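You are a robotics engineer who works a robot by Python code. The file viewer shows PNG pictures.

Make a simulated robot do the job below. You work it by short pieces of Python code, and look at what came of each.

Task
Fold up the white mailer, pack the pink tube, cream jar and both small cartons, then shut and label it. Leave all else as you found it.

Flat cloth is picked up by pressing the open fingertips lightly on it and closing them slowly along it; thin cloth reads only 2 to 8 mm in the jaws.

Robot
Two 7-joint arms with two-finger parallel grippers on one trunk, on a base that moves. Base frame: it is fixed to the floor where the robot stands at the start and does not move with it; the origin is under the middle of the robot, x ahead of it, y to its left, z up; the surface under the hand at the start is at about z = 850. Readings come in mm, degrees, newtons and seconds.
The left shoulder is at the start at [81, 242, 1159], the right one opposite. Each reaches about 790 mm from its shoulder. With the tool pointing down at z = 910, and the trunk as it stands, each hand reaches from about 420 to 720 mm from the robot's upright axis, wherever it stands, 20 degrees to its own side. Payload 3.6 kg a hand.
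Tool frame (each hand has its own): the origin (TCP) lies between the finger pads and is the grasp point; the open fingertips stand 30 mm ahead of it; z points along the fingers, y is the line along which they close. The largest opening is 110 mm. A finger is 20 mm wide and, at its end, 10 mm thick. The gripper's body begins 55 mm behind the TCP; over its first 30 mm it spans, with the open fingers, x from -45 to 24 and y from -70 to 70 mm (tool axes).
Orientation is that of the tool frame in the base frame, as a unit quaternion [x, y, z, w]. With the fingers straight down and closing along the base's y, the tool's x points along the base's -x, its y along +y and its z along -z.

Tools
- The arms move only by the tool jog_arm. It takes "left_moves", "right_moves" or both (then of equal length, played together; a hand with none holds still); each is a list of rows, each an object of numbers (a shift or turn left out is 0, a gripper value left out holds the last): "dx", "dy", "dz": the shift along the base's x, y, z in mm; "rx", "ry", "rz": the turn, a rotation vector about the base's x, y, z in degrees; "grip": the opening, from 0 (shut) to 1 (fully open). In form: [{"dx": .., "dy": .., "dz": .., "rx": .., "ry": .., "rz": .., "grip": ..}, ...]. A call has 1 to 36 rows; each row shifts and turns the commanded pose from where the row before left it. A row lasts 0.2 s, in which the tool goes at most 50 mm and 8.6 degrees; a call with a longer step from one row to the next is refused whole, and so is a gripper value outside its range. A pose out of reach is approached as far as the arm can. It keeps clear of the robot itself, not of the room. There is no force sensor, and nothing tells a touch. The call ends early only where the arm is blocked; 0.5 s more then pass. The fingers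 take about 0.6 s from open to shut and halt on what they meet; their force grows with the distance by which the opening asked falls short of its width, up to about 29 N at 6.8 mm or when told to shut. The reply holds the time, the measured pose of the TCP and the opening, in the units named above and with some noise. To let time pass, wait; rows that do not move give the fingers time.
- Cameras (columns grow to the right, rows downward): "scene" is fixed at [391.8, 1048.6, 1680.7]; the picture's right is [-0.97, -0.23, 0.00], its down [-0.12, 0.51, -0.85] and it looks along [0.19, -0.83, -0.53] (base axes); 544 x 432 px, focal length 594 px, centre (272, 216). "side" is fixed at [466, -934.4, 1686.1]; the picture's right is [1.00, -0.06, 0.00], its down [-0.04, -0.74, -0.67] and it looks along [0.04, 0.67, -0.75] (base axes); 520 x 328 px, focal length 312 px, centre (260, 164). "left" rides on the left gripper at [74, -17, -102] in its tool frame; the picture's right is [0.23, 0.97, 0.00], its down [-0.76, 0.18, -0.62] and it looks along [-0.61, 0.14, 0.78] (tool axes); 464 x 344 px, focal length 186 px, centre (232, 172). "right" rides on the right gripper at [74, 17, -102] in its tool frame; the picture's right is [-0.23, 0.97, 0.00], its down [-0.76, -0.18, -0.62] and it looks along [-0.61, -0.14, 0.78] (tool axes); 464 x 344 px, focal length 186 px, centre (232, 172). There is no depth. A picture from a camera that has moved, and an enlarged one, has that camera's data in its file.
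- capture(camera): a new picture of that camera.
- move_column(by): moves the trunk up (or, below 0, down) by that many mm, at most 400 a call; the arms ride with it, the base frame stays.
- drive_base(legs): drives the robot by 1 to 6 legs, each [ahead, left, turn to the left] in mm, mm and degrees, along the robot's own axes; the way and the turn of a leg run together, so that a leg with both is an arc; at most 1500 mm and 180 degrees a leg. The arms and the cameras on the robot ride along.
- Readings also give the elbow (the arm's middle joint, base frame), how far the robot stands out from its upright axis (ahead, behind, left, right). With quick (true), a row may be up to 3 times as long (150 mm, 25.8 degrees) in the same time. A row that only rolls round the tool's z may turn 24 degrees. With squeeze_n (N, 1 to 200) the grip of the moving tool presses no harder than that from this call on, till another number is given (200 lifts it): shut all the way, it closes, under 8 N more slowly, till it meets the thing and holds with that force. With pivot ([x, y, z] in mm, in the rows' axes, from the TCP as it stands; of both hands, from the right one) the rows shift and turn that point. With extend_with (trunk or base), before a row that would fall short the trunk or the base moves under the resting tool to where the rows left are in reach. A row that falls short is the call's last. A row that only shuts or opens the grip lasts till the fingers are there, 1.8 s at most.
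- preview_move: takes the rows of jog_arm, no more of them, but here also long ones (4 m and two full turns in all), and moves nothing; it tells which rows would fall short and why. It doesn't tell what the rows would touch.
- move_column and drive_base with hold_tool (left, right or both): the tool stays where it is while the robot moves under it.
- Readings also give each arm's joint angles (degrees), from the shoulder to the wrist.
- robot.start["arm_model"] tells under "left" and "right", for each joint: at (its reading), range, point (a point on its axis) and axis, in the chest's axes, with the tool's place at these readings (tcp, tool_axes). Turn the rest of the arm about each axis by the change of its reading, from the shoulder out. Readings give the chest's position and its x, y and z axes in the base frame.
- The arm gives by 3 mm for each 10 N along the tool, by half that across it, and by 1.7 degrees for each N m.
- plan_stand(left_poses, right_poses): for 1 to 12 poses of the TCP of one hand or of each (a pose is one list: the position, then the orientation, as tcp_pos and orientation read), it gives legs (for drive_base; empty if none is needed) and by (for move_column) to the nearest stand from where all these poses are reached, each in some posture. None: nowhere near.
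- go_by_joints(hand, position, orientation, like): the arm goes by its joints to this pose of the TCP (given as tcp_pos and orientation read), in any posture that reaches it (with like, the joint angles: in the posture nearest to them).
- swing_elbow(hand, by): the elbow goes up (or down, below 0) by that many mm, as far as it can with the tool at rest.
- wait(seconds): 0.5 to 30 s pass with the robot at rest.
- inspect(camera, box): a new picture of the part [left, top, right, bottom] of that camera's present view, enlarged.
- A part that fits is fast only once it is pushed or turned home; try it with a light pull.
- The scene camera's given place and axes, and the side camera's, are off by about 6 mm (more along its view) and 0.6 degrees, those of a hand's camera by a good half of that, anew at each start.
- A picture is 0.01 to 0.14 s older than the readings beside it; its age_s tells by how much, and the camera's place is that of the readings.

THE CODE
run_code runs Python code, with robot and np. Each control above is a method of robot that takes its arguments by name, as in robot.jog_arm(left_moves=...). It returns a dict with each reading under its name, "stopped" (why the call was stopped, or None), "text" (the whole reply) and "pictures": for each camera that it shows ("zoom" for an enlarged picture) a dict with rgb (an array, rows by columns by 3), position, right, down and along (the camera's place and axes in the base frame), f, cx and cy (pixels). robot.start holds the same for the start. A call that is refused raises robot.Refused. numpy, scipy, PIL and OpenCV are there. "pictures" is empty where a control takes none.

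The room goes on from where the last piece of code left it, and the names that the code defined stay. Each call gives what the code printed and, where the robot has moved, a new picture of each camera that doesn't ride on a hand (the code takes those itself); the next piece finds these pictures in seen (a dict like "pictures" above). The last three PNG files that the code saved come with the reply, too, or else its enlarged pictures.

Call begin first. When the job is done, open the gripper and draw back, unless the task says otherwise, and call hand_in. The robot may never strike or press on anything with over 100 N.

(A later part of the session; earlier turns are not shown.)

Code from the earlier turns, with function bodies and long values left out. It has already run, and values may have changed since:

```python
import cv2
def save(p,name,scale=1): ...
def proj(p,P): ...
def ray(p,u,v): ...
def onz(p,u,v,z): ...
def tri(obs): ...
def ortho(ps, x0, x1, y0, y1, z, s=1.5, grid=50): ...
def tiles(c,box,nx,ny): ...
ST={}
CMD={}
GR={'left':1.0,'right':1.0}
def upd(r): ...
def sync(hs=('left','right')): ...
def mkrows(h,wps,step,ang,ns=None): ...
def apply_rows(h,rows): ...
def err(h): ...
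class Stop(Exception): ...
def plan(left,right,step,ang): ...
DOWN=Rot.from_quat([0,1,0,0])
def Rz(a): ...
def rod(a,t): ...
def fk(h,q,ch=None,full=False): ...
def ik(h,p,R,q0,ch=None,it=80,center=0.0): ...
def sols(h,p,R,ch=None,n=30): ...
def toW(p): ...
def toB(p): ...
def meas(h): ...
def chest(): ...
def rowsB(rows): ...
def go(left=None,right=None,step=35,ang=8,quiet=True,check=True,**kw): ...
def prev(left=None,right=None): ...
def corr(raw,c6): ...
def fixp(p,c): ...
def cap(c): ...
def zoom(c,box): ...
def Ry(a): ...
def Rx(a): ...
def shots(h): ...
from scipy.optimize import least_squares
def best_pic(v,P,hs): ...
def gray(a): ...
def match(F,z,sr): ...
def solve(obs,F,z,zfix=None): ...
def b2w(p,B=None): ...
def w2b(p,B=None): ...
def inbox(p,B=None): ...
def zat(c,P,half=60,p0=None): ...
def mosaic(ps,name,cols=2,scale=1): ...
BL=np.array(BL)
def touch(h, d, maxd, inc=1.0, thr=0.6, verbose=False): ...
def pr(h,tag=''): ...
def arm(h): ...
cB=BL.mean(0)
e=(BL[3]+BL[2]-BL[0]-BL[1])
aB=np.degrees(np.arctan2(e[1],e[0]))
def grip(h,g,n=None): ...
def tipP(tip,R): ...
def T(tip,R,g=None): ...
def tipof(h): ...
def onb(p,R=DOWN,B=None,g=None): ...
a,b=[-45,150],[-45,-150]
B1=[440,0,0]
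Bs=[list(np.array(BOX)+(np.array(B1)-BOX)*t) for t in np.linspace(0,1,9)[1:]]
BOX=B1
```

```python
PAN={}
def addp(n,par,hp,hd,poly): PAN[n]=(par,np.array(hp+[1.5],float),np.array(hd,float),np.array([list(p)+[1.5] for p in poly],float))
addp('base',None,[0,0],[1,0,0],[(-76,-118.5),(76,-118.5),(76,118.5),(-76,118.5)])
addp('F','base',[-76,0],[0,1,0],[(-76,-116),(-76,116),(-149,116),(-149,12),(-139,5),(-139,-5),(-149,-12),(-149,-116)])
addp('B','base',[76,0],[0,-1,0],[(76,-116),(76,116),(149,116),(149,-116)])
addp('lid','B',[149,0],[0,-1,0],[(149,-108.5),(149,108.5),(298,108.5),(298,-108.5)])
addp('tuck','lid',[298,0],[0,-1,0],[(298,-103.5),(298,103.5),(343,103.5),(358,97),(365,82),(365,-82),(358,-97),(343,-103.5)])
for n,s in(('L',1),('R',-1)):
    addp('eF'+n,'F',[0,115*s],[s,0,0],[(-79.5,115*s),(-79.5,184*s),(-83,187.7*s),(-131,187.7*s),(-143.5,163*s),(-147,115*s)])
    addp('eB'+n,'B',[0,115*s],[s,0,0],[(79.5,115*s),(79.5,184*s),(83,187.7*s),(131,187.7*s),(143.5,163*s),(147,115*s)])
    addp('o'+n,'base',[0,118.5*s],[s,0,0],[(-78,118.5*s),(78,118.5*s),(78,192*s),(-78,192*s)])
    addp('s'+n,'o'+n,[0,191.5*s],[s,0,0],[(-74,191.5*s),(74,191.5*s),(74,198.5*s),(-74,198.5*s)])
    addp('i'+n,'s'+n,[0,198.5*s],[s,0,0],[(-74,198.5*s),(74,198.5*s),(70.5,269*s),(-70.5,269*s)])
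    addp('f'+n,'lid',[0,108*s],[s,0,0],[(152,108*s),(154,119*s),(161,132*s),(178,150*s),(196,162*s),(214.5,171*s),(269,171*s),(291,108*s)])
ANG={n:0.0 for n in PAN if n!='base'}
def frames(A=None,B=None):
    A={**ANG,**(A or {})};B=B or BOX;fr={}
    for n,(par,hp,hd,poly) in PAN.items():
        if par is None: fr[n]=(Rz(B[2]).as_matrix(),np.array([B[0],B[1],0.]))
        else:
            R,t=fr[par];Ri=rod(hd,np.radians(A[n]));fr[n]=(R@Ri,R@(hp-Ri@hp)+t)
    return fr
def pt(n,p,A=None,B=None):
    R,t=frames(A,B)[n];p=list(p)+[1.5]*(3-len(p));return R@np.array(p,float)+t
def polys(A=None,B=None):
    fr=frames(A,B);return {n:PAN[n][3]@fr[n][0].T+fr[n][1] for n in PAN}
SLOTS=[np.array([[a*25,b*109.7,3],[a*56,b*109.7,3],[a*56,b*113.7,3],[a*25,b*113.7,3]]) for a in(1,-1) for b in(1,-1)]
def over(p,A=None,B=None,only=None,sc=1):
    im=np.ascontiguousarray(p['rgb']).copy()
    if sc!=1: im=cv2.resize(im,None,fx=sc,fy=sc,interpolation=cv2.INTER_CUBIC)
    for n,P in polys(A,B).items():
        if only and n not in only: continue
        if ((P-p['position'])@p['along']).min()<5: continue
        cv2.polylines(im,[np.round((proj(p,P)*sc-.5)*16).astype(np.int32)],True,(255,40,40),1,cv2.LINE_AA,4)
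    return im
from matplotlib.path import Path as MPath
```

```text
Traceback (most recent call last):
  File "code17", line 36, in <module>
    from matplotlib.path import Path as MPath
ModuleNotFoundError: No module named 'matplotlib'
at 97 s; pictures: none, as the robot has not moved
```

```python
from scipy.ndimage import map_coordinates,gaussian_filter
def inpoly(Q,poly):
    x,y=Q[:,0],Q[:,1];ins=np.zeros(len(Q),bool)
    for i in range(len(poly)):
        x1,y1=poly[i,:2];x2,y2=poly[i-1,:2]
        if y1!=y2: ins^=((y1>y)!=(y2>y))&(x<(x2-x1)*(y-y1)/(y2-y1)+x1)
    return ins
def hits(o,P,fr,skip=None):
    # for rays o->P: smallest ray parameter at which a panel is met
    best=np.full(len(P),np.inf)
    for n,(R,t) in fr.items():
        ol=(o-t)@R;Pl=(P-t)@R;d=Pl-ol
        with np.errstate(all='ignore'):
            s=(1.5-ol[2])/d[:,2];m=inpoly(ol+d*s[:,None],PAN[n][3])&(s>0)
        if skip is not None: m&=skip!=n
        best=np.where(m,np.minimum(best,s),best)
    return best
ES=[]
for n,(par,hp,hd,poly) in PAN.items():
    if n[0]=='s': continue
    for i in range(len(poly)):
        a,b=poly[i-1],poly[i];Ln=np.linalg.norm(b-a);k=int(Ln/7)
        for j in range(k):
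            q=a+(b-a)*(j+.5)/k;d=(b-a)/Ln;o=np.array([d[1],-d[0],0])
            if inpoly((q+o)[None],poly)[0]: o=-o
            ES.append((n,q,d,o))
EN=np.array([e[0] for e in ES]);EQ,ED,EO=[np.array([e[i] for e in ES]) for i in(1,2,3)]
def epts(fr,off=0):
    P=np.zeros_like(EQ);D=P.copy();O=P.copy();N=P.copy()
    for n,(R,t) in fr.items():
        m=EN==n;P[m]=EQ[m]@R.T+t;D[m]=ED[m]@R.T;O[m]=EO[m]@R.T;N[m]=R[:,2]
    return P,D,O,N
def fit(pics,free=(),pose=True,srs=(14,8,4,2.5),only=None,verbose=True):
    global BOX
    free=list(free);G=[]
    for p in pics:
        a=p['rgb'].astype(float);G.append((gaussian_filter(a.mean(2),0.8),gaussian_filter((a[...,1]-a[...,0])/(a[...,1]+15),0.8),gaussian_filter((a[...,2]-a[...,1])/(a[...,1]+15),0.8)))
    x=np.array(list(BOX)+[ANG[n] for n in free],float);xi=x.copy()
    def un(x): return dict(zip(free,x[3:])),list(x[:3]) if pose else BOX
    for sr in srs:
        fr=frames(*un(x));P,D,O,N=epts(fr);M=[]
        for p,(g,gr,bl) in zip(pics,G):
            o=p['position'];dist=(P-o)@p['along'];sg=np.sign(((o-P)*N).sum(1));Pv=P+N*1.5*sg[:,None]
            ok=(dist>20)&(hits(o,P-O*1.5,fr,EN)>1-4/np.maximum(dist,1))
            if only: ok&=np.isin(EN,only)
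            hb=hits(o,P+O*4,fr,EN);ok&=(hb>1+12/np.maximum(dist,1))
            uv=proj(p,Pv);t=proj(p,Pv+D)-uv;t/=np.linalg.norm(t,axis=1)[:,None]+1e-9;nn=np.c_[t[:,1],-t[:,0]]
            nn*=np.sign(((proj(p,Pv+O)-uv)*nn).sum(1))[:,None]
            k=p['f']/np.maximum(dist,1);ss=np.linspace(-1,1,41);rr=np.maximum(sr*k,2.5)
            U=uv[:,None]+nn[:,None]*(ss[None,:,None]*rr[:,None,None]);h,w=g.shape
            ok&=(U.min((1,2))>3)&(U[...,0].max(1)<w-3)&(U[...,1].max(1)<h-3)
            def S(im,d): V=U+nn[:,None]*d-.5;return map_coordinates(im,[V[...,1],V[...,0]],order=1)
            gd=S(g,-1)-S(g,1);sil=~np.isfinite(hb)
            sc_=np.where(sil[:,None],gd,np.abs(gd))
            green=lambda d:(S(gr,d)>0.13)&(S(bl,d)<0.02)
            sc_=np.where(green(3)|green(-3)|(np.maximum(S(g,-2),S(g,2))<60),0,sc_)
            sc_=np.minimum(sc_,60)*(1-0.4*ss[None]**2)
            j=sc_.argmax(1);ok&=(sc_.max(1)>5)&(j>0)&(j<40)
            i=np.where(ok)[0];M.append((p,i,U[i,j[i]],nn[i],k[i],sg[i]))
        def res(x):
            P,_,_,N=epts(frames(*un(x)))
            return np.concatenate([((proj(p,P[i]+N[i]*1.5*sg[:,None])-u)*nn).sum(1)/k for p,i,u,nn,k,sg in M]+[(x-xi)/60])
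        s=least_squares(res,x,loss='cauchy',f_scale=max(sr/4,0.7),max_nfev=15,diff_step=None,x_scale=1.0);x=s.x
    A,B=un(x);ANG.update(A);BOX=[float(b) for b in B]
    r=s.fun[:-len(x)];nm=np.concatenate([EN[m[1]] for m in M])
    if verbose: print('BOX',np.array(BOX),'n',len(r),'med',round(float(np.median(abs(r))),2),{n:(round(float(ANG[n]),1),int(((nm==n)&(abs(r)<1.2)).sum())) for n in free})
def look(P=None,half=230,cs=('side','scene')):
    P=b2w([40,0,30]) if P is None else P
    return [zat(c,P,half) for c in cs]
BOX=[467,-1,-7];pics=look(half=250);fit(pics)
mosaic([over(p) for p in pics],'a.png')
```

```text
BOX [466.8  -0.4  -7.1] n 464 med 0.03 {}
at 97 s; pictures: a.png
```

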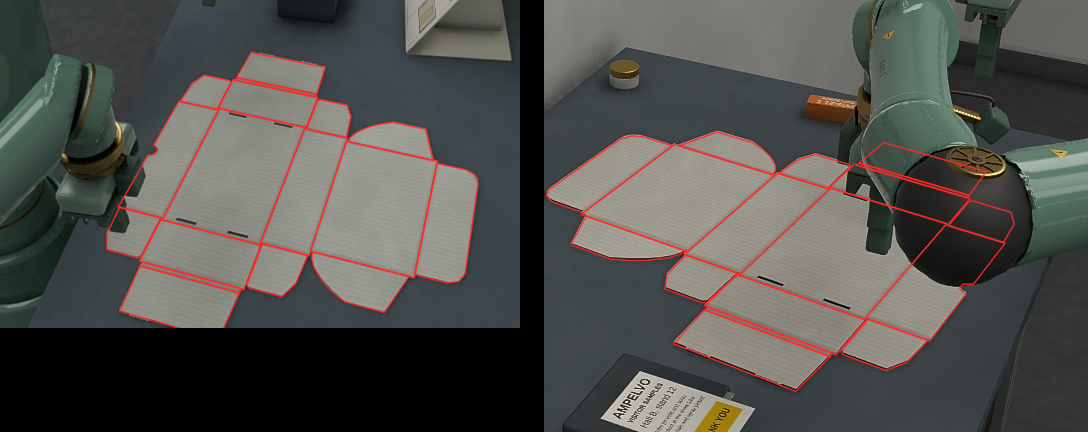

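```python
def slide(B1,a=[50,150],b=[50,-150],zp=0.0):
    global BOX
    go(left=[onb(a+[80]),onb(a+[10])],right=[onb(b+[80]),onb(b+[10])])
    go(left=[onb(a+[zp]),(None,)],right=[onb(b+[zp]),(None,)],step=4)
    Bs=[list(np.array(BOX)+(np.array(B1)-BOX)*t) for t in np.linspace(0,1,5)[1:]]
    go(left=[onb(a+[zp],B=B) for B in Bs],right=[onb(b+[zp],B=B) for B in Bs],step=6);pr('left');pr('right')
    BOX=B1
    go(left=[onb(a+[60])],right=[onb(b+[60])])
def park(z=170):
    go(left=[T([340,300,z],DOWN)],right=[T([340,-280,z],DOWN)])
slide([445,0,0]);park()
pics=look(half=250);fit(pics)
mosaic([over(p) for p in pics],'a.png');arm('left');arm('right')
```

```text
cmd [495. 150.  30.] meas [495.9 149.1  33.1] err [ 0.9 -0.9  3.1] [-0.3 -0.5 -0.2] open 0.0 chest [ 49.7  -2.  350.4]
 cmd [ 495. -150.   30.] meas [ 495.6 -151.3   32.3] err [ 0.6 -1.3  2.3] [-0.2 -0.3 -0.3] open 0.0 chest [ 49.7  -2.  350.4]
BOX [449.8   0.4  -2.1] n 468 med 0.05 {}
left q [ 103.5   75.6  -86.6  136.   136.9 -116.9  100.1] elbow [174.7 535.5 362.9]
right q [ 107.2   71.6  -90.5  136.8  135.9 -114.8  103.8] elbow [ 193.5 -528.3  370. ]
at 106 s; pictures: scene, side, a.png
```

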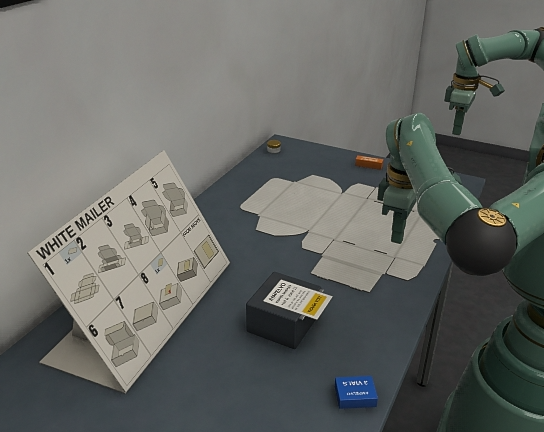

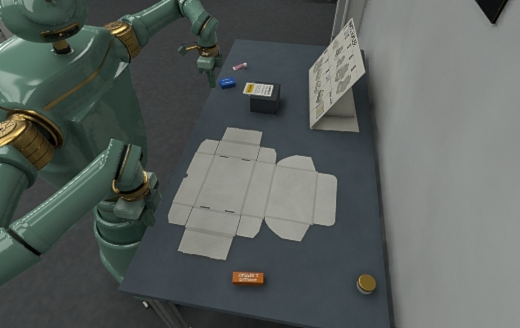

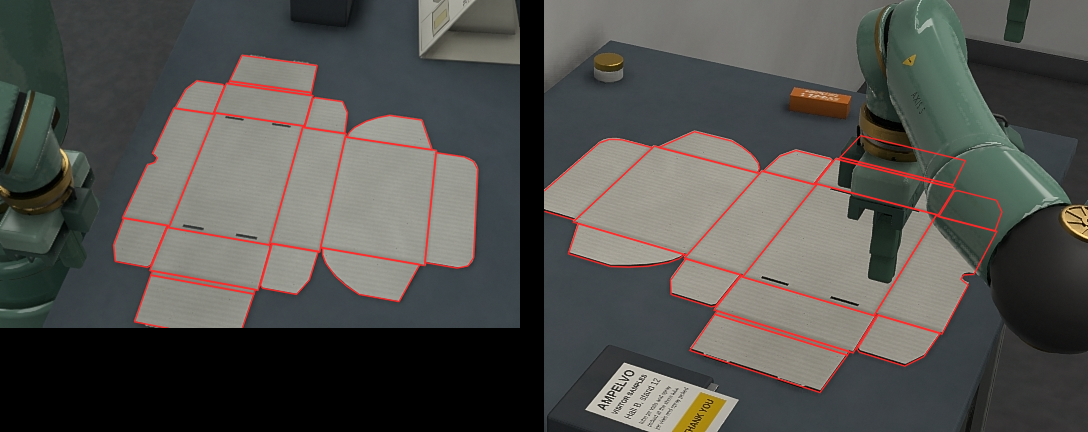

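```python
def lowest(R,o=0):
    # depth of the lowest fingertip corner under the tip centre
    return -min(R.apply([a*10,b*(o/2+10),0])[2] for a in(-1,1) for b in(-1,1))
RL=Rx(-30)*Rz(-90)*DOWN;RR=Rx(30)*Rz(90)*DOWN
print(RL.apply([0,0,1]),RL.apply([1,0,0]),lowest(RL,70))
RF=Ry(-3)*Rz(90)*DOWN;print(RF.apply([0,0,1]),RF.apply([1,0,0]),RF.apply([0,1,0]),lowest(RF,110))
go(left=[onb([15,120,130],RL,g=0.64)],right=[onb([-90,-130,130],RF,g=1.0)])
go(left=[onb([15,45,20],RL)],right=[onb([-100,-35,20],RF)])
go(left=[onb([15,45,3+lowest(RL)-4.5],RL),(None,)],step=5)
pr('left');pr('right');arm('left');arm('right')
def hb(h):
    # boxes of the hand in its tool frame
    o=ST[h+'_opening']/2;s=1 if h=='right' else -1
    return [(-10,10,o,o+10,2,30),(-10,10,-o-10,-o,2,30),(-10,10,o,o+14,-55,2),(-10,10,-o-14,-o,-55,2),(-24,24,-60,60,-120,-55),(-45,-24,-22,22,-120,-70),(60,100,s*17-22,s*17+22,-130,-92)]
def overhand(im,p,h,sc=1):
    P,R=meas(h)
    for b in hb(h):
        C=np.array([[b[i],b[2+j],b[4+k]] for i in(0,1) for j in(0,1) for k in(0,1)]);uv=proj(p,R.apply(C)+P)*sc-.5
        for i in range(8):
            for m in(1,2,4):
                if not i&m: cv2.line(im,tuple(np.round(uv[i]*16).astype(int).tolist()),tuple(np.round(uv[i|m]*16).astype(int).tolist()),(255,255,0),1,cv2.LINE_AA,4)
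    return im
ps=[zat('side',tipof('right')+[0,0,60],110),zat('scene',tipof('left')+[0,40,60],110)]
mosaic([overhand(ps[0]['rgb'].copy(),ps[0],'right'),overhand(ps[1]['rgb'].copy(),ps[1],'left'),over(cap('right')),over(cap('left'))],'a.png',2,1.3)
```

```text
[ 0.  -0.5 -0.9] [-0.   0.9 -0.5] 5.000000000000005
[ 0.1  0.  -1. ] [-0. -1. -0.] [-1.   0.  -0.1] 3.40183715579135
 cmd [467.   59.8  29.5] meas [466.5  60.3  34.9] err [-0.5  0.5  5.4] [-0.   0.1 -0.1] open 70.1 chest [ 47.8   0.2 352.9]
 cmd [347.  -30.9  50. ] meas [346.3 -31.9  49. ] err [-0.8 -1.  -1. ] [ 0.3 -0.2 -0. ] open 110.1 chest [ 47.8   0.2 352.9]
left q [ 63.4  33.6 -71.5  98.  101.7 -79.  -13.7] elbow [300.8 389.1 203.8]
right q [  73.6   19.9  -88.4  118.5  102.8 -116.8   48.2] elbow [ 349.1 -321.3  226.9]
at 111 s; pictures: scene, side, a.png
```

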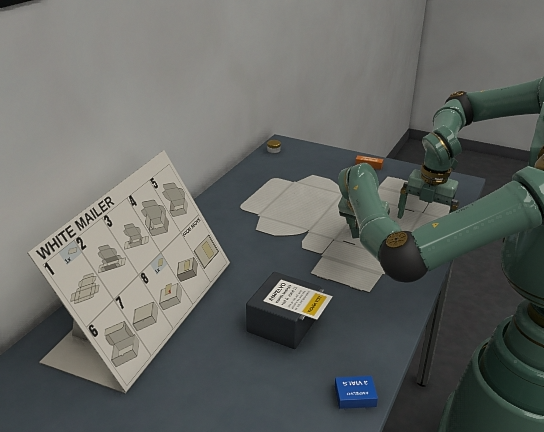

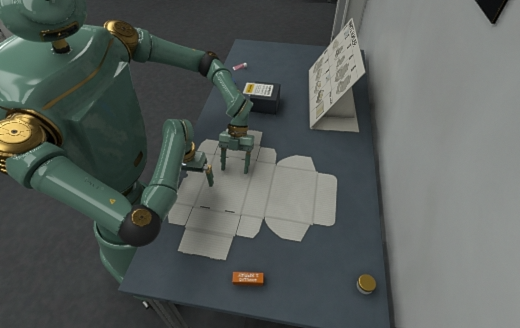

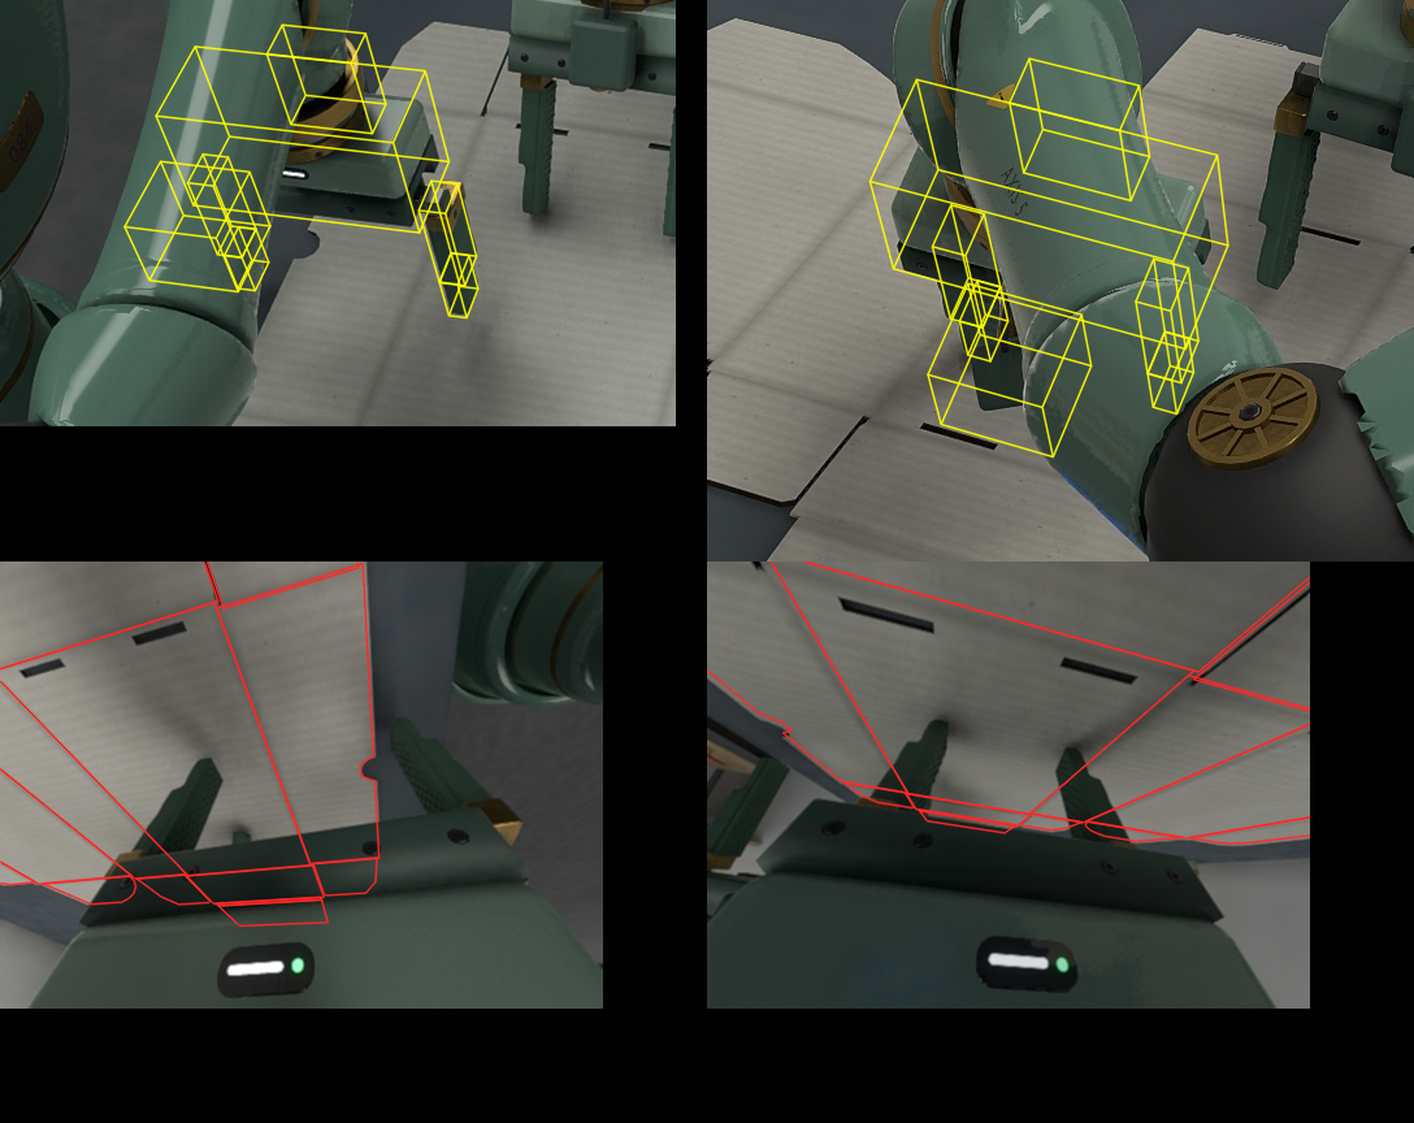

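```python
go(right=[onb([-100,-35,6],RF)],step=8)
go(right=[onb([-100,-35,2.6],RF),(None,)],step=3);pr('right')
print(grip('right',0.75,4));pr('right')
go(right=[onb([-100,-35,10],RF)],step=2);pr('right')
p=cap('right');save(over(zoom('right',[200,20,400,170])),'a.png',1.5)
```

```text
cmd [347.  -30.9  32.6] meas [347.9 -31.9  33.9] err [ 0.9 -1.   1.3] [ 0.2 -0.1  0.1] open 110.0 chest [ 47.9   0.1 352.7]
91.7
 cmd [347.  -30.9  32.6] meas [344.6 -31.   32.1] err [-2.4 -0.1 -0.5] [-0.   0.1  0.1] open 91.7 chest [ 47.5  -0.  352.7]
 cmd [347.  -30.9  40. ] meas [346.8 -31.9  40.5] err [-0.3 -1.   0.5] [ 0.3 -0.2  0.2] open 87.6 chest [ 48.2  -0.3 351.4]
at 120 s; pictures: scene, side, a.png
```

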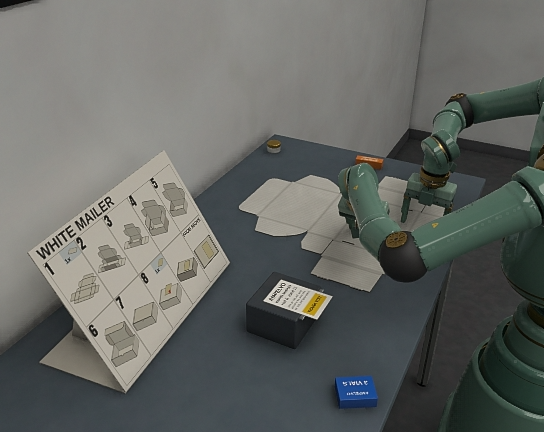

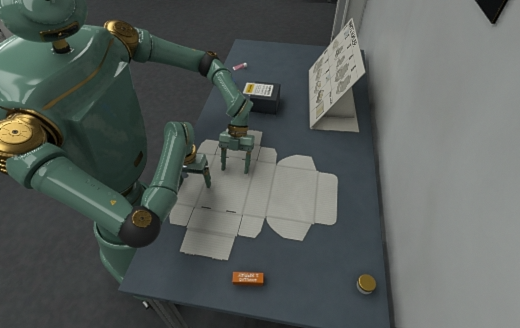

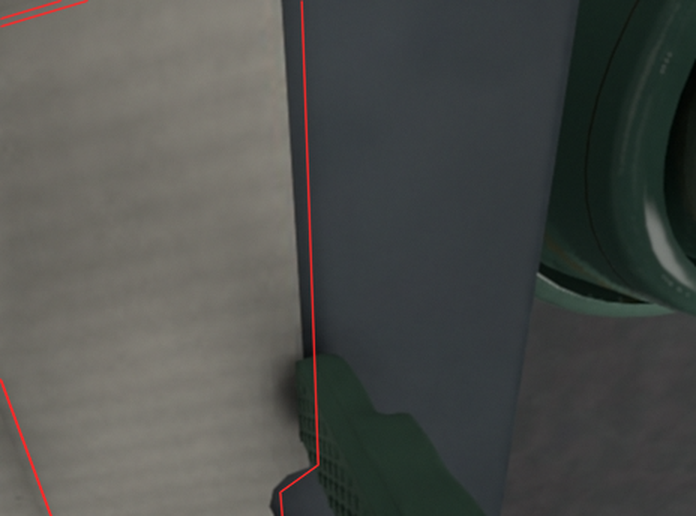

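```python
pics=look(half=250)+[cap('right'),cap('left')];fit(pics,['F'])
pr('left');pr('right')
mosaic([over(pics[2]),zat('side',tipof('right')+[-45,0,0],40),zat('scene',b2w([-149,100,0]),60),zat('left',tipof('right')+[-45,0,0],60)],'a.png')
```

```text
BOX [453.   -0.1  -1.4] n 514 med 0.15 {'F': (1.7, 49)}
 cmd [467.   59.8  29.5] meas [466.9  60.7  33.8] err [-0.   0.9  4.3] [-0.2 -0.2  0.3] open 70.2 chest [ 48.2  -0.3 351.4]
 cmd [347.  -30.9  40. ] meas [346.8 -31.9  40.5] err [-0.3 -1.   0.5] [ 0.3 -0.2  0.2] open 87.6 chest [ 48.2  -0.3 351.4]
at 120 s; pictures: a.png
```

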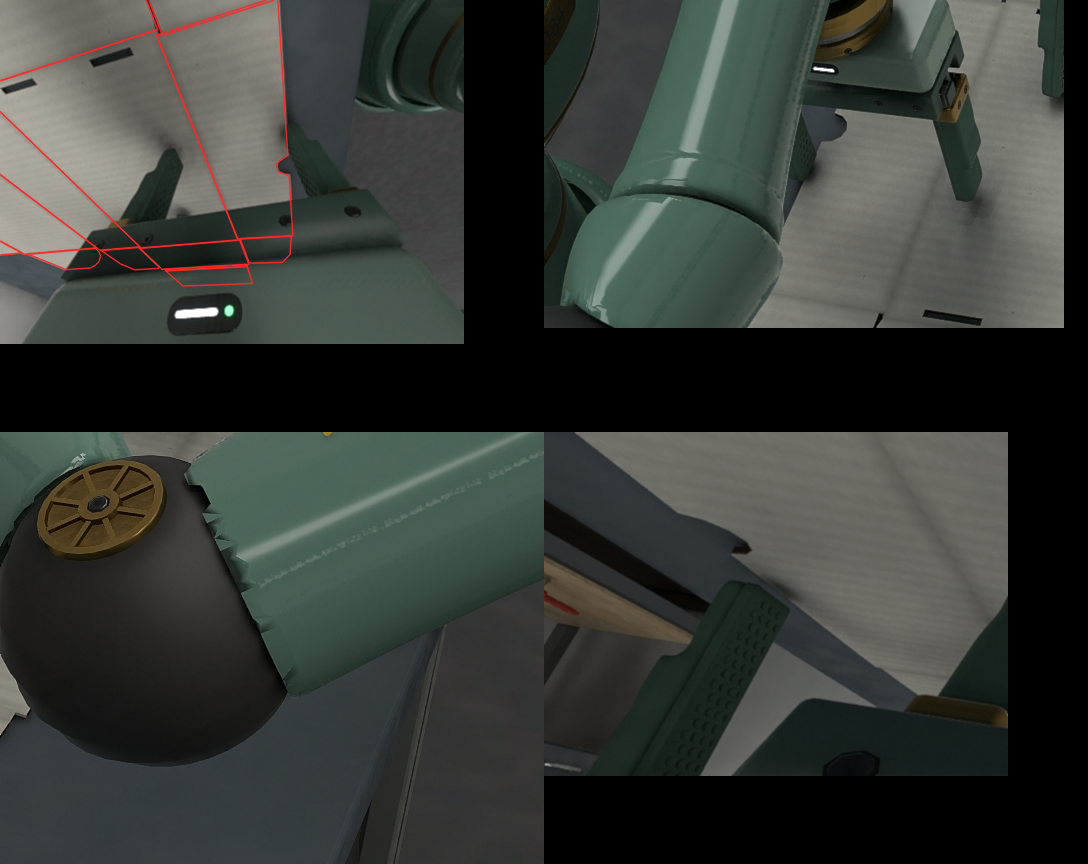

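```python
upd(robot.wait(seconds=1));pr('right')
a=zat('left',tipof('right')+[-45,0,0],25)
go(right=[onb([-103,-35,16],RF)],step=2);pr('right')
b=zat('left',tipof('right')+[-45,0,0],25)
pics=look(half=250)+[cap('right'),cap('left')];fit(pics,['F'])
mosaic([a,b],'a.png')
```

```text
cmd [347.  -30.9  40. ] meas [347.  -31.7  40.2] err [ 0.  -0.8  0.2] [ 0.1 -0.3  0.2] open 83.9 chest [ 48.   -0.4 351.4]
 cmd [347.6 -32.5  46. ] meas [347.2 -33.4  45.9] err [-0.4 -0.8 -0.1] [ 0.2 -0.2 -0.2] open 83.1 chest [ 48.   -0.4 351.4]
BOX [453.    0.   -1.4] n 518 med 0.18 {'F': (1.7, 33)}
at 122 s; pictures: scene, side, a.png
```

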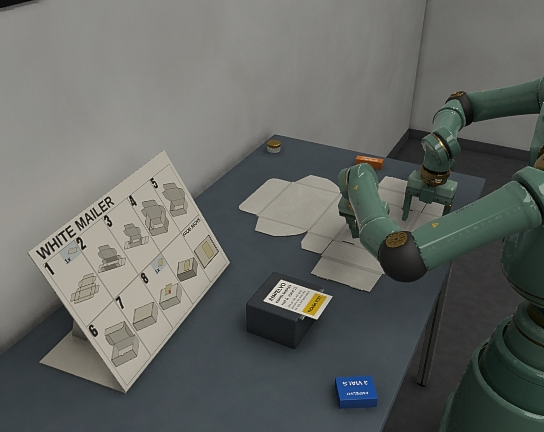

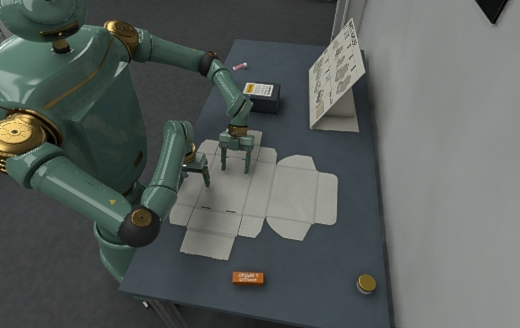

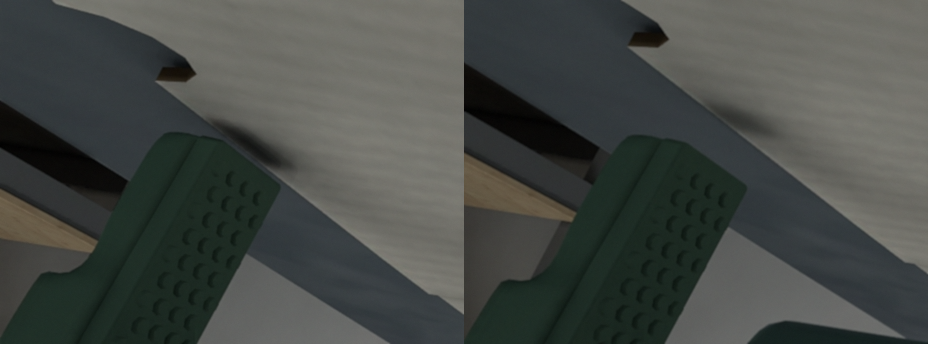

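```python
fit(pics,['F','B','lid','tuck','oL','oR','iL','iR','eFL','eFR','eBL','eBR','fL','fR'],srs=(4,2.5))
A0=dict(ANG)
grip('right',1.0,10)
RF=Ry(-2)*Rz(90)*DOWN
go(left=[(CMD['left'][0]+[0,0,-2],)],right=[onb([-97,-25,8],RF)],step=8)
go(right=[onb([-97,-25,2],RF),(None,)],step=3);pr('right')
go(right=[onb([-97,-25,2],RF,g=0.88),(None,),(None,),onb([-96,-25,12],RF,g=0.8),onb([-95,-25,24],RF,g=0.7),onb([-94,-25,36],RF,g=0.6),onb([-93,-25,42],RF,g=0.45)],step=15,squeeze_n=10);pr('right')
mosaic([cap('right'),cap('left')],'a.png')
```

```text
BOX [452.8   0.2  -1.4] n 522 med 0.14 {'F': (1.7, 33), 'B': (-0.1, 0), 'lid': (0.3, 16), 'tuck': (-0.0, 103), 'oL': (0.3, 6), 'oR': (-0.9, 4), 'iL': (-0.2, 59), 'iR': (3.2, 38), 'eFL': (-0.3, 15), 'eFR': (0.2, 18), 'eBL': (0.2, 30), 'eBR': (0.7, 26), 'fL': (-0.2, 63), 'fR': (0.1, 62)}
 cmd [354.2 -22.4  32. ] meas [353.7 -23.8  33.1] err [-0.5 -1.4  1.1] [ 0.2 -0.2 -0.2] open 110.0 chest [ 47.7  -0.5 351.4]
 cmd [358.2 -22.5  72. ] meas [357.2 -21.6  71.8] err [-1.   0.9 -0.2] [ 0.2 -0.2  0.2] open 83.4 chest [ 48.9  -0.3 351.6]
at 128 s; pictures: scene, side, a.png
```

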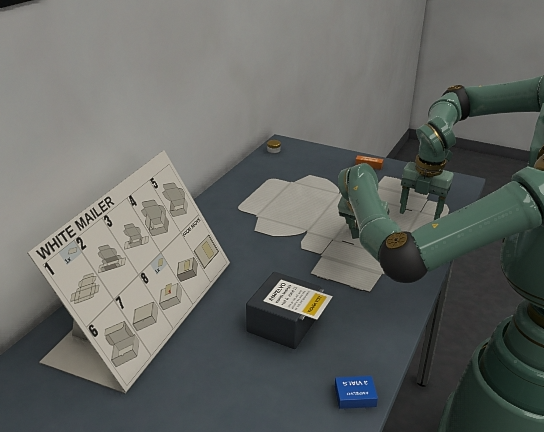

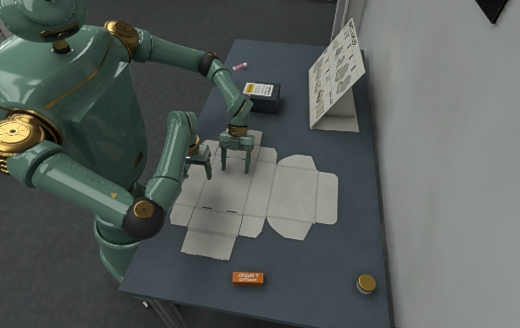

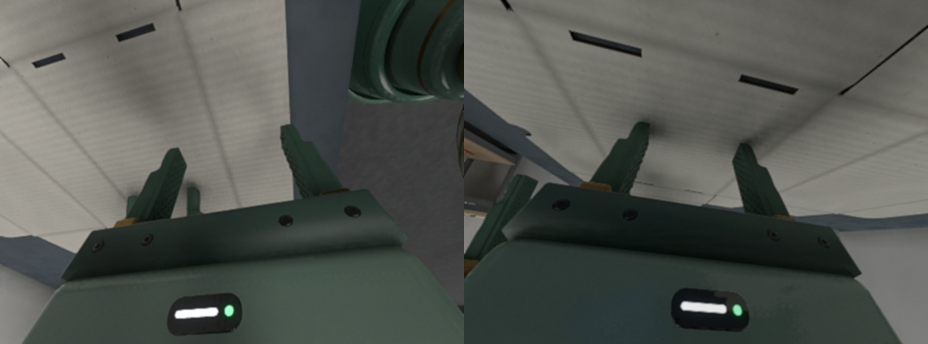

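```python
pics=look(half=250)+[cap('right'),cap('left')];fit(pics,['F'])
grip('right',0,200)
go(left=[(CMD['left'][0]+[0,30,80],)],right=[(CMD['right'][0]+[0,-30,50],)])
go(left=[T([430,200,120],DOWN,0)],right=[T([430,-200,120],DOWN,0)])
for n in ANG: ANG[n]=0.0
ANG['F']=1.7
upd(robot.drive_base(legs=[[-90,0,0]]));sync();print(ST['robot x, y, heading'],chest()[0])
slide([345,0,0],a=[50,150],b=[50,-150],zp=-1)
go(left=[T([280,300,170],DOWN)],right=[T([280,-280,170],DOWN)])
BOX=[360,0,0];pics=look(half=250);fit(pics,srs=(25,14,8,4,2.5))
save(ortho([cap('side'),pics[0]],150,500,-300,300,1,1.5),'a.png')
```

```text
BOX [454.3  -0.   -1.1] n 519 med 0.13 {'F': (0.2, 40)}
[-123.9, -145.0, -12.8] [-41.1  -2.1 352. ]
 cmd [395. 150.  29.] meas [396.5 150.7  33.1] err [1.5 0.7 4.1] [ 0.  -0.2  0. ] open 0.2 chest [-40.6  -1.  351.1]
 cmd [ 395. -150.   29.] meas [ 397.9 -151.5   33.8] err [ 2.9 -1.5  4.8] [0.3 0.  0. ] open 0.0 chest [-40.6  -1.  351.1]
BOX [358.5   1.3  -1.3] n 485 med 0.03 {}
at 146 s; pictures: scene, side, a.png
```

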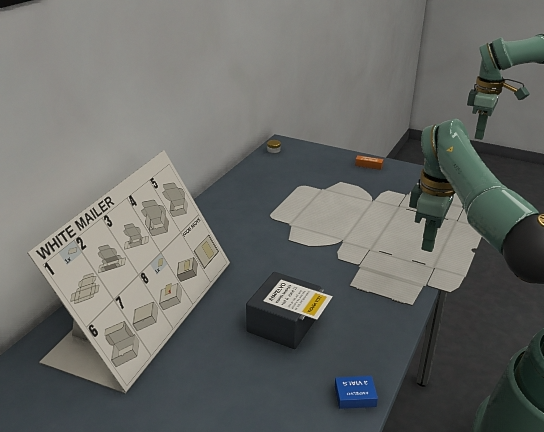

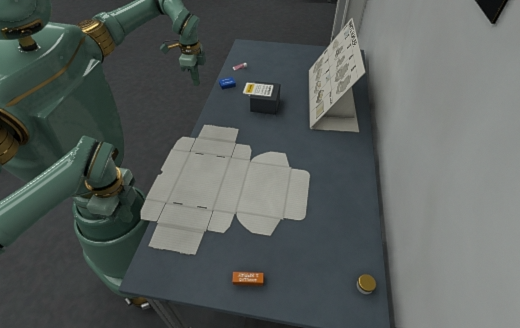

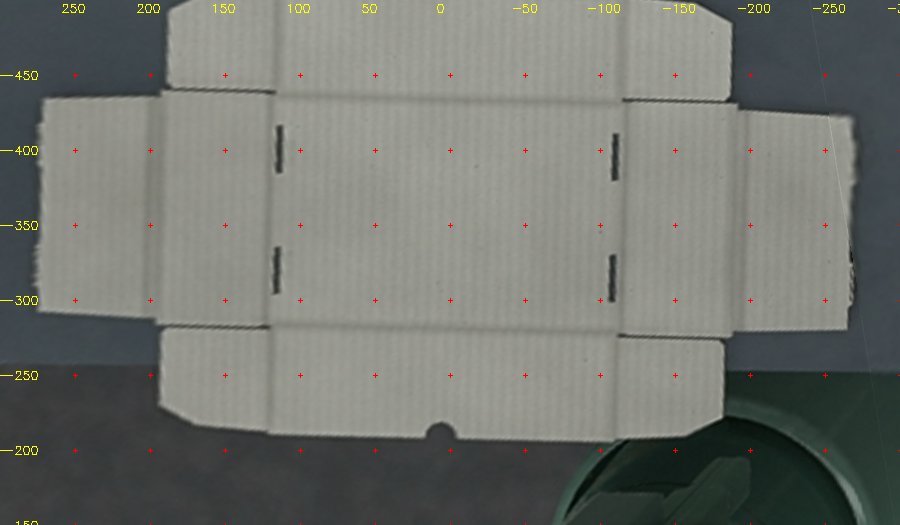

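```python
ANG['F']=0
def hold(h,p,R,g,press=5):
    go(**{h:[onb([p[0],p[1],110],R,g=g)]})
    go(**{h:[onb([p[0],p[1],22],R)]})
    go(**{h:[onb([p[0],p[1],3+lowest(R,110*g)-press],R),(None,)]},step=6)
hold('left',[20,45],RL,0.55)
al=35
RP=Ry(-al)*Rx(20)*Rz(90)*DOWN
def fpush(th,s=20,y=-35,al=35):
    t=np.radians(th);a=np.radians(al);H=np.array([-76,y,1.5])
    u=np.array([-np.cos(t),0,np.sin(t)]);no=np.array([-np.sin(t),0,-np.cos(t)])
    d=np.array([np.sin(a),0,-np.cos(a)]);n=np.array([np.cos(a),0,np.sin(a)])
    f=H+73*u+1.5*no+s*d if th<=90-al else H+(73-s)*u+1.5*no
    return f-10*n
print(prev(right=[onb(fpush(0)+[-50,-30,60],RP),onb(fpush(0)+[-15,0,0],RP)]+[onb(fpush(t),RP) for t in(0,30,55,90,120)]))
go(right=[onb(fpush(0)+[-50,-30,70],RP),onb(fpush(0)+[-20,0,5],RP)])
go(right=[onb(fpush(t),RP) for t in(-5,0,10,20,30,40,50,60,70,80,90)],step=8);pr('right');pr('left')
ANG['F']=90
pics=look(b2w([-30,0,30]),half=200)+[cap('right'),cap('left')];fit(pics,['F'])
mosaic([over(p) for p in pics],'a.png')
```

```text
right hand would fall short: row 1, 2, 3, 4, 5, 6, 7 (row 1: joint 4 at its end (1 is at the shoulder); short by 224.0 mm and 79.0 degrees; another posture of the arm reaches the last pose; with extend_with the robot looks for a place from which the rows are in reach)
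Traceback (most recent call last):
  File "code26", line 16, in <module>
    go(right=[onb(fpush(0)+[-50,-30,70],RP),onb(fpush(0)+[-20,0,5],RP)])
    ~~^^^^^^^^^^^^^^^^^^^^^^^^^^^^^^^^^^^^^^^^^^^^^^^^^^^^^^^^^^^^^^^^^^
  File "code8", line 21, in go
    if not t.startswith('every row is in reach'): raise Stop('PREVIEW '+t)
                                                  ^^^^^^^^^^^^^^^^^^^^^^^^
Stop: PREVIEW right hand would fall short: row 3, 4, 5, 6, 7, 8, 9, 10, 11, 12, 13 (row 3: joint 4 at its end (1 is at the shoulder); short by 5.0 mm and 2.0 degrees; the last pose is in reach with the trunk moved by 100.0 mm; with extend_with the robot looks for a place from which the rows are in reach)
at 151 s; pictures: scene, side
```

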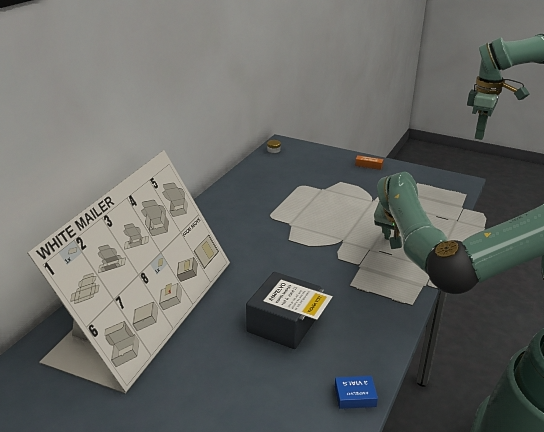

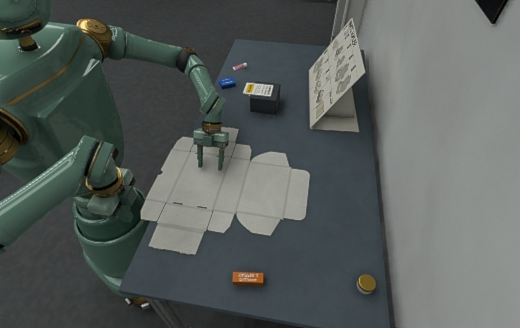

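```python
def drive(ahead,left=0,turn=0):
    upd(robot.drive_base(legs=[[ahead,left,turn]]));sync();print('robot',toW(list(ST['robot x, y, heading'][:2])+[850])[:2],ST['robot x, y, heading'][2]+13,'chest',chest()[0])
go(left=[(CMD['left'][0]+[0,0,110],)])
drive(-110)
hold('left',[20,45],RL,0.55)
go(right=[onb(fpush(0)+[-40,-40,90],RP),onb(fpush(0)+[-20,0,5],RP)])
go(right=[onb(fpush(t),RP) for t in(-5,0,10,20,30,40,50,60,70,80,90)],step=8);pr('right');pr('left')
ANG['F']=90
pics=look(b2w([-30,0,30]),half=200)+[cap('right'),cap('left')];fit(pics,['F'])
mosaic([over(p) for p in pics],'a.png')
```

```text
robot [-201.6    0.8] 0.1999999999999993 chest [-152.7   -0.6  350.8]
Traceback (most recent call last):
  File "code27", line 6, in <module>
    go(right=[onb(fpush(0)+[-40,-40,90],RP),onb(fpush(0)+[-20,0,5],RP)])
    ~~^^^^^^^^^^^^^^^^^^^^^^^^^^^^^^^^^^^^^^^^^^^^^^^^^^^^^^^^^^^^^^^^^^
  File "code8", line 21, in go
    if not t.startswith('every row is in reach'): raise Stop('PREVIEW '+t)
                                                  ^^^^^^^^^^^^^^^^^^^^^^^^
Stop: PREVIEW right hand would fall short: row 6, 7, 8, 9, 10, 11, 12, 13 (row 6: joint 4 at its end (1 is at the shoulder); short by 13.0 mm and 6.0 degrees; another posture of the arm reaches the last pose; with extend_with the robot looks for a place from which the rows are in reach)
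at 157 s; pictures: scene, side
```

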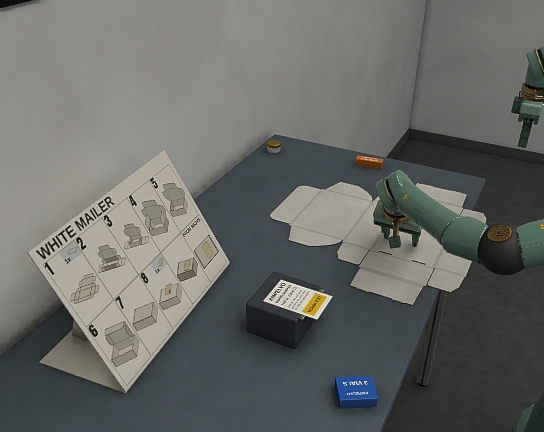

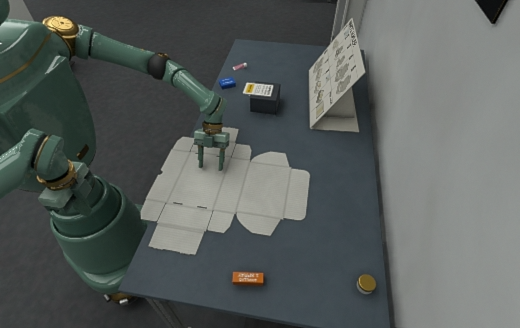

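```python
go(right=[T([185,-100,50],Rz(90)*DOWN),onb(fpush(0)+[-30,0,25],RP),onb(fpush(0)+[-18,0,0],RP)])
go(right=[onb(fpush(t),RP) for t in(-5,0,10,20,30,40,50,60,70,80,90)],step=8);pr('right');pr('left')
ANG['F']=90
pics=look(b2w([-30,0,30]),half=200)+[cap('right'),cap('left')];fit(pics,['F'])
mosaic([over(p) for p in pics],'a.png')
```

```text
cmd [255.6 -41.6  71.9] meas [254.8 -41.7  71.9] err [-0.8 -0.1  0. ] [-0.1  0.1  0. ] open 0.0 chest [-150.9   -2.3  351. ]
 cmd [379.9  60.8  29. ] meas [384.3  59.4  33.9] err [ 4.4 -1.4  4.9] [-0.2 -0.1  0.1] open 60.1 chest [-150.9   -2.3  351. ]
BOX [362.4   0.1   0.1] n 515 med 0.39 {'F': (85.0, 79)}
at 167 s; pictures: scene, side, a.png
```

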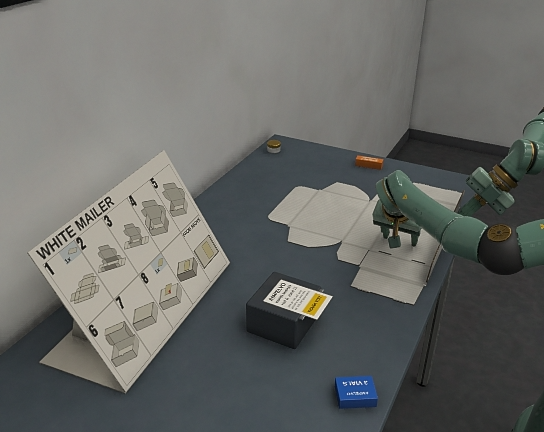

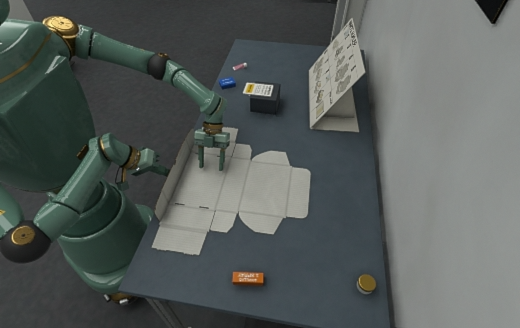

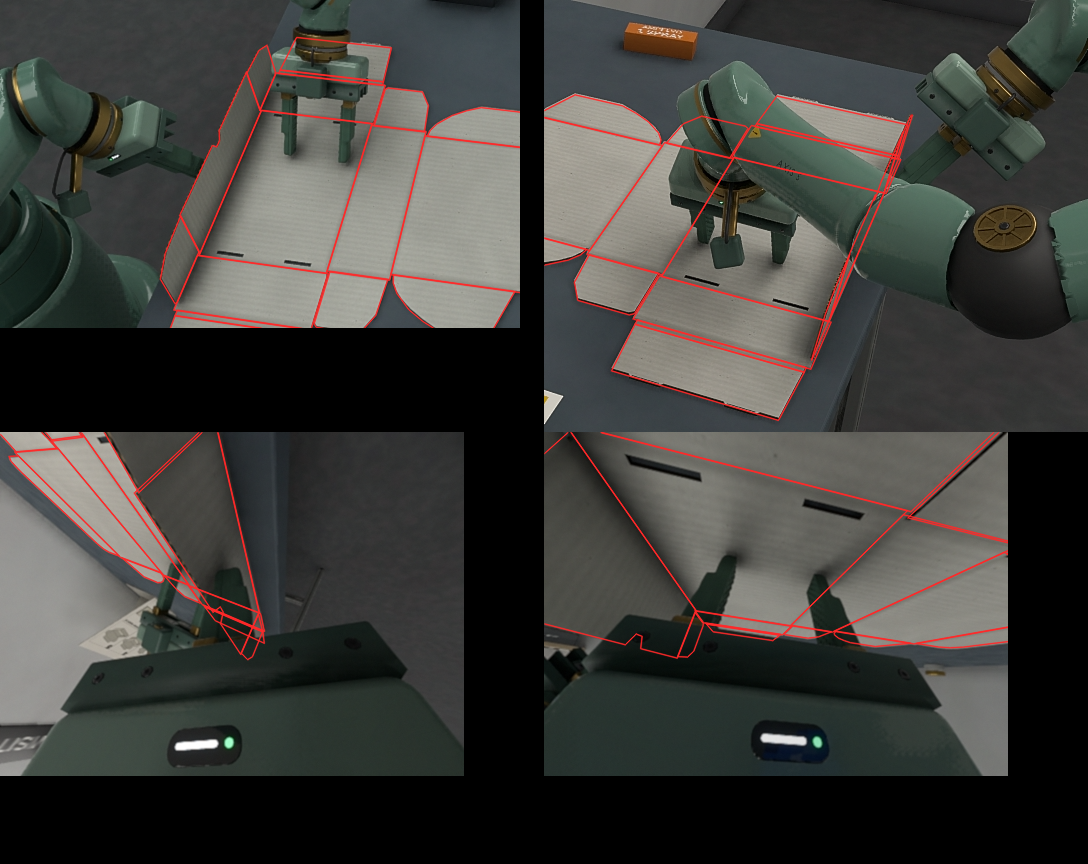

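```python
def scan(pics,n,lo,hi,step=6,also=()):
    # coarse search of one fold angle by edge support, then a fine fit
    best=None
    G=[gaussian_filter(p['rgb'].astype(float).mean(2),1.0) for p in pics]
    sub=[n]
    for k,v in PAN.items():
        if v[0] in sub: sub.append(k)
    out=[]
    for a in np.arange(lo,hi+.1,step/4):
        fr=frames({n:a});P,D,O,N=epts(fr);tot=0
        for p,g in zip(pics,G):
            m=np.isin(EN,sub);Pm=P[m];o=p['position']
            ok=((Pm-o)@p['along']>20)&(hits(o,Pm-O[m]*1.5,fr,EN[m])>0.99)&(hits(o,Pm+O[m]*4,fr,EN[m])>1.02)
            uv=proj(p,Pm);t=proj(p,Pm+D[m])-uv;t/=np.linalg.norm(t,axis=1)[:,None]+1e-9;nn=np.c_[t[:,1],-t[:,0]]
            h,w=g.shape;ok&=(uv.min(1)>4)&(uv[:,0]<w-4)&(uv[:,1]<h-4)
            S=lambda d:map_coordinates(g,[(uv+nn*d-.5)[:,1],(uv+nn*d-.5)[:,0]],order=1)
            tot+=np.minimum(abs(S(2)-S(-2)),20)[ok].sum()
        out.append((tot,a))
    ANG[n]=float(max(out)[1]);return ANG[n]
go(right=[(CMD['right'][0]+[-70,0,10],)],step=10)
pics=look(b2w([-30,0,30]),half=200)+[cap('right'),cap('left')];print(scan(pics,'F',0,95));fit(pics,['F'])
upd(robot.wait(seconds=5))
pics=look(b2w([-30,0,30]),half=200)+[cap('right'),cap('left')];fit(pics,['F'])
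mosaic([over(p) for p in pics[:2]],'a.png')
```

```text
51.0
BOX [362.1   0.    0.1] n 473 med 0.27 {'F': (50.7, 65)}
BOX [362.    0.    0.1] n 471 med 0.26 {'F': (50.7, 65)}
at 174 s; pictures: scene, side, a.png
```

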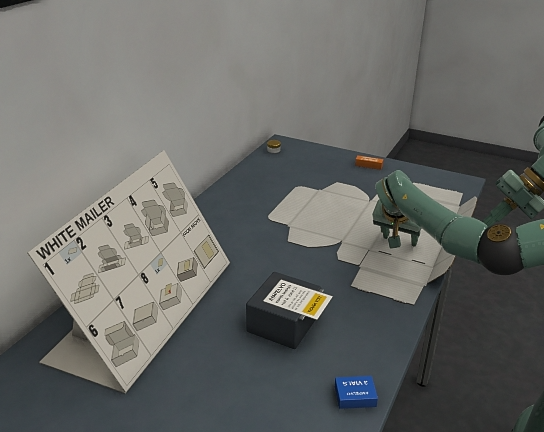

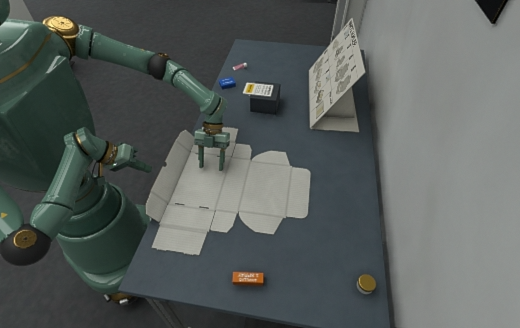

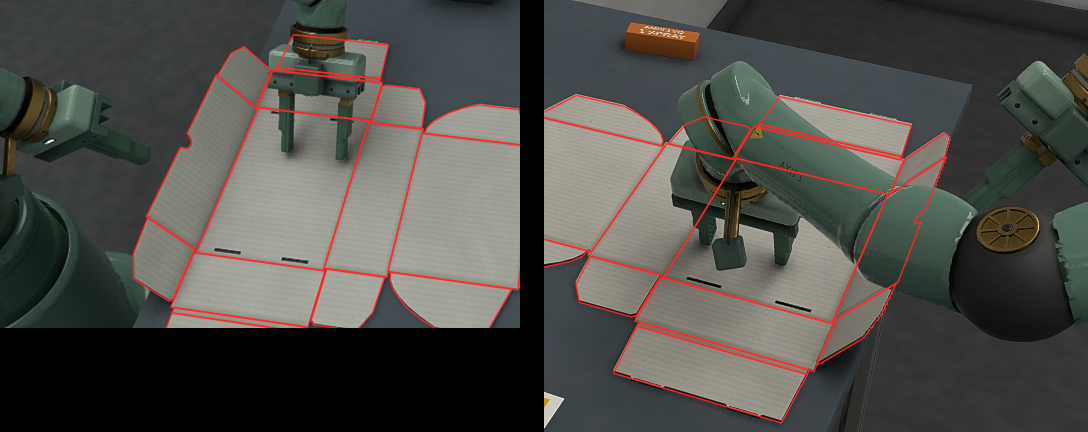

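```python
go(right=[onb(fpush(t),RP) for t in(45,60,75,90,100,110,120)],step=10);pr('right');pr('left')
ANG['F']=120
pics=look(b2w([-30,0,30]),half=200)+[cap('right'),cap('left')];scan(pics,'F',100,130);fit(pics,['F'])
a=over(pics[0])
go(right=[onb(fpush(t),RP) for t in(110,95,80,65)]+[onb(fpush(65)+[-20,0,0],RP)],step=10)
pics=look(b2w([-30,0,30]),half=200)+[cap('right'),cap('left')];print(scan(pics,'F',50,110));fit(pics,['F'])
mosaic([a,over(pics[0])],'a.png')
```

```text
cmd [286.9 -45.3  65.5] meas [286.7 -45.2  64.8] err [-0.2  0.2 -0.7] [-0.1  0.2  0.3] open 0.0 chest [-151.    -2.2  351. ]
 cmd [379.9  60.8  29. ] meas [383.9  59.8  33.9] err [ 4.  -1.   4.9] [-0.2 -0.1  0.1] open 60.0 chest [-151.    -2.2  351. ]
BOX [365.3   0.6   1.9] n 607 med 0.39 {'F': (118.6, 120)}
77.0
BOX [365.9   0.5   2.1] n 456 med 0.27 {'F': (75.6, 59)}
at 179 s; pictures: scene, side, a.png
```

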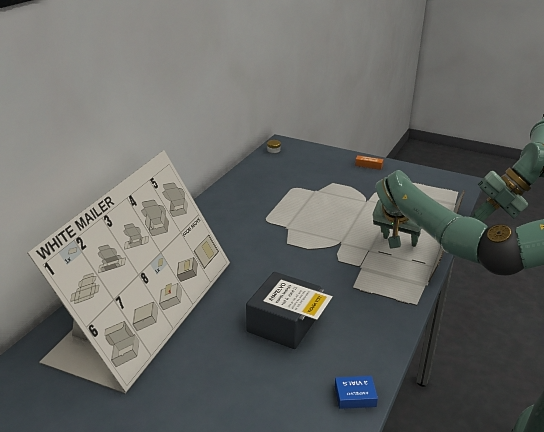

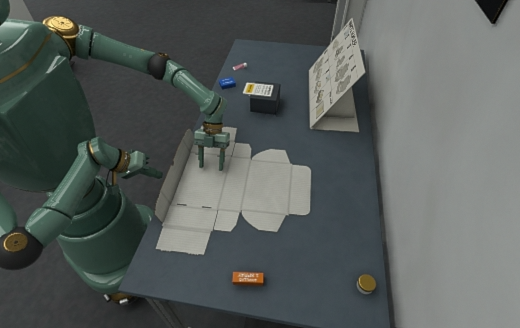

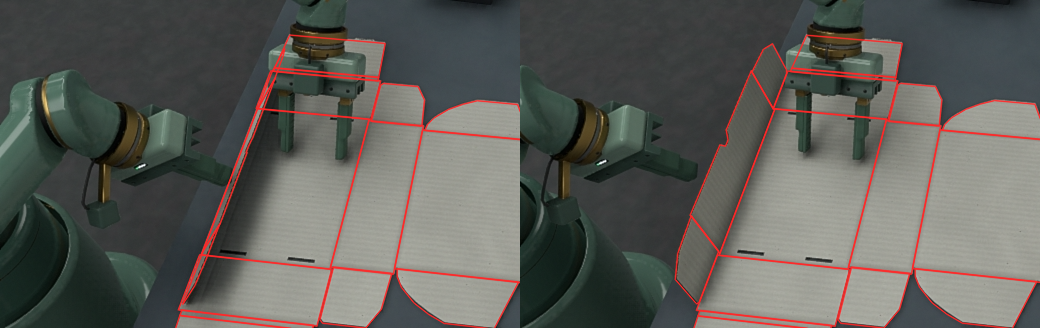

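```python
go(left=[(CMD['left'][0]+[0,20,60],),T([380,260,150],DOWN,0)],right=[(CMD['right'][0]+[0,0,80],),T([240,-80,150],Ry(-14)*Rz(90)*DOWN,0.4)])
drive(70)
def wallpose(th,y,r,g=None):
    # tool along the front wall, fingertips r from its crease
    t=np.radians(th);return onb([-76-r*np.cos(t),y,1.5+r*np.sin(t)],Ry(-(90-th))*Rz(90)*DOWN,g=g)
th=ANG['F']
go(right=[wallpose(th,-30,110)]);go(right=[wallpose(th,-30,25)],step=15)
print(grip('right',0,200))
go(right=[wallpose(th-a,-30,25) for a in(10,20,30)],step=8,ang=3);pr('right')
pics=look(b2w([120,0,30]),half=250)
mosaic([over(p) for p in pics],'a.png',2,1.3)
```

```text
robot [-130.8    2.9] -0.09999999999999964 chest [-81.5  -0.5 351.4]
2.8
 cmd [252.5 -33.7  40.8] meas [253.3 -32.6  41.4] err [0.8 1.1 0.6] [0.2 0.  0.1] open 2.8 chest [-80.9  -1.4 350.5]
at 192 s; pictures: scene, side, a.png
```

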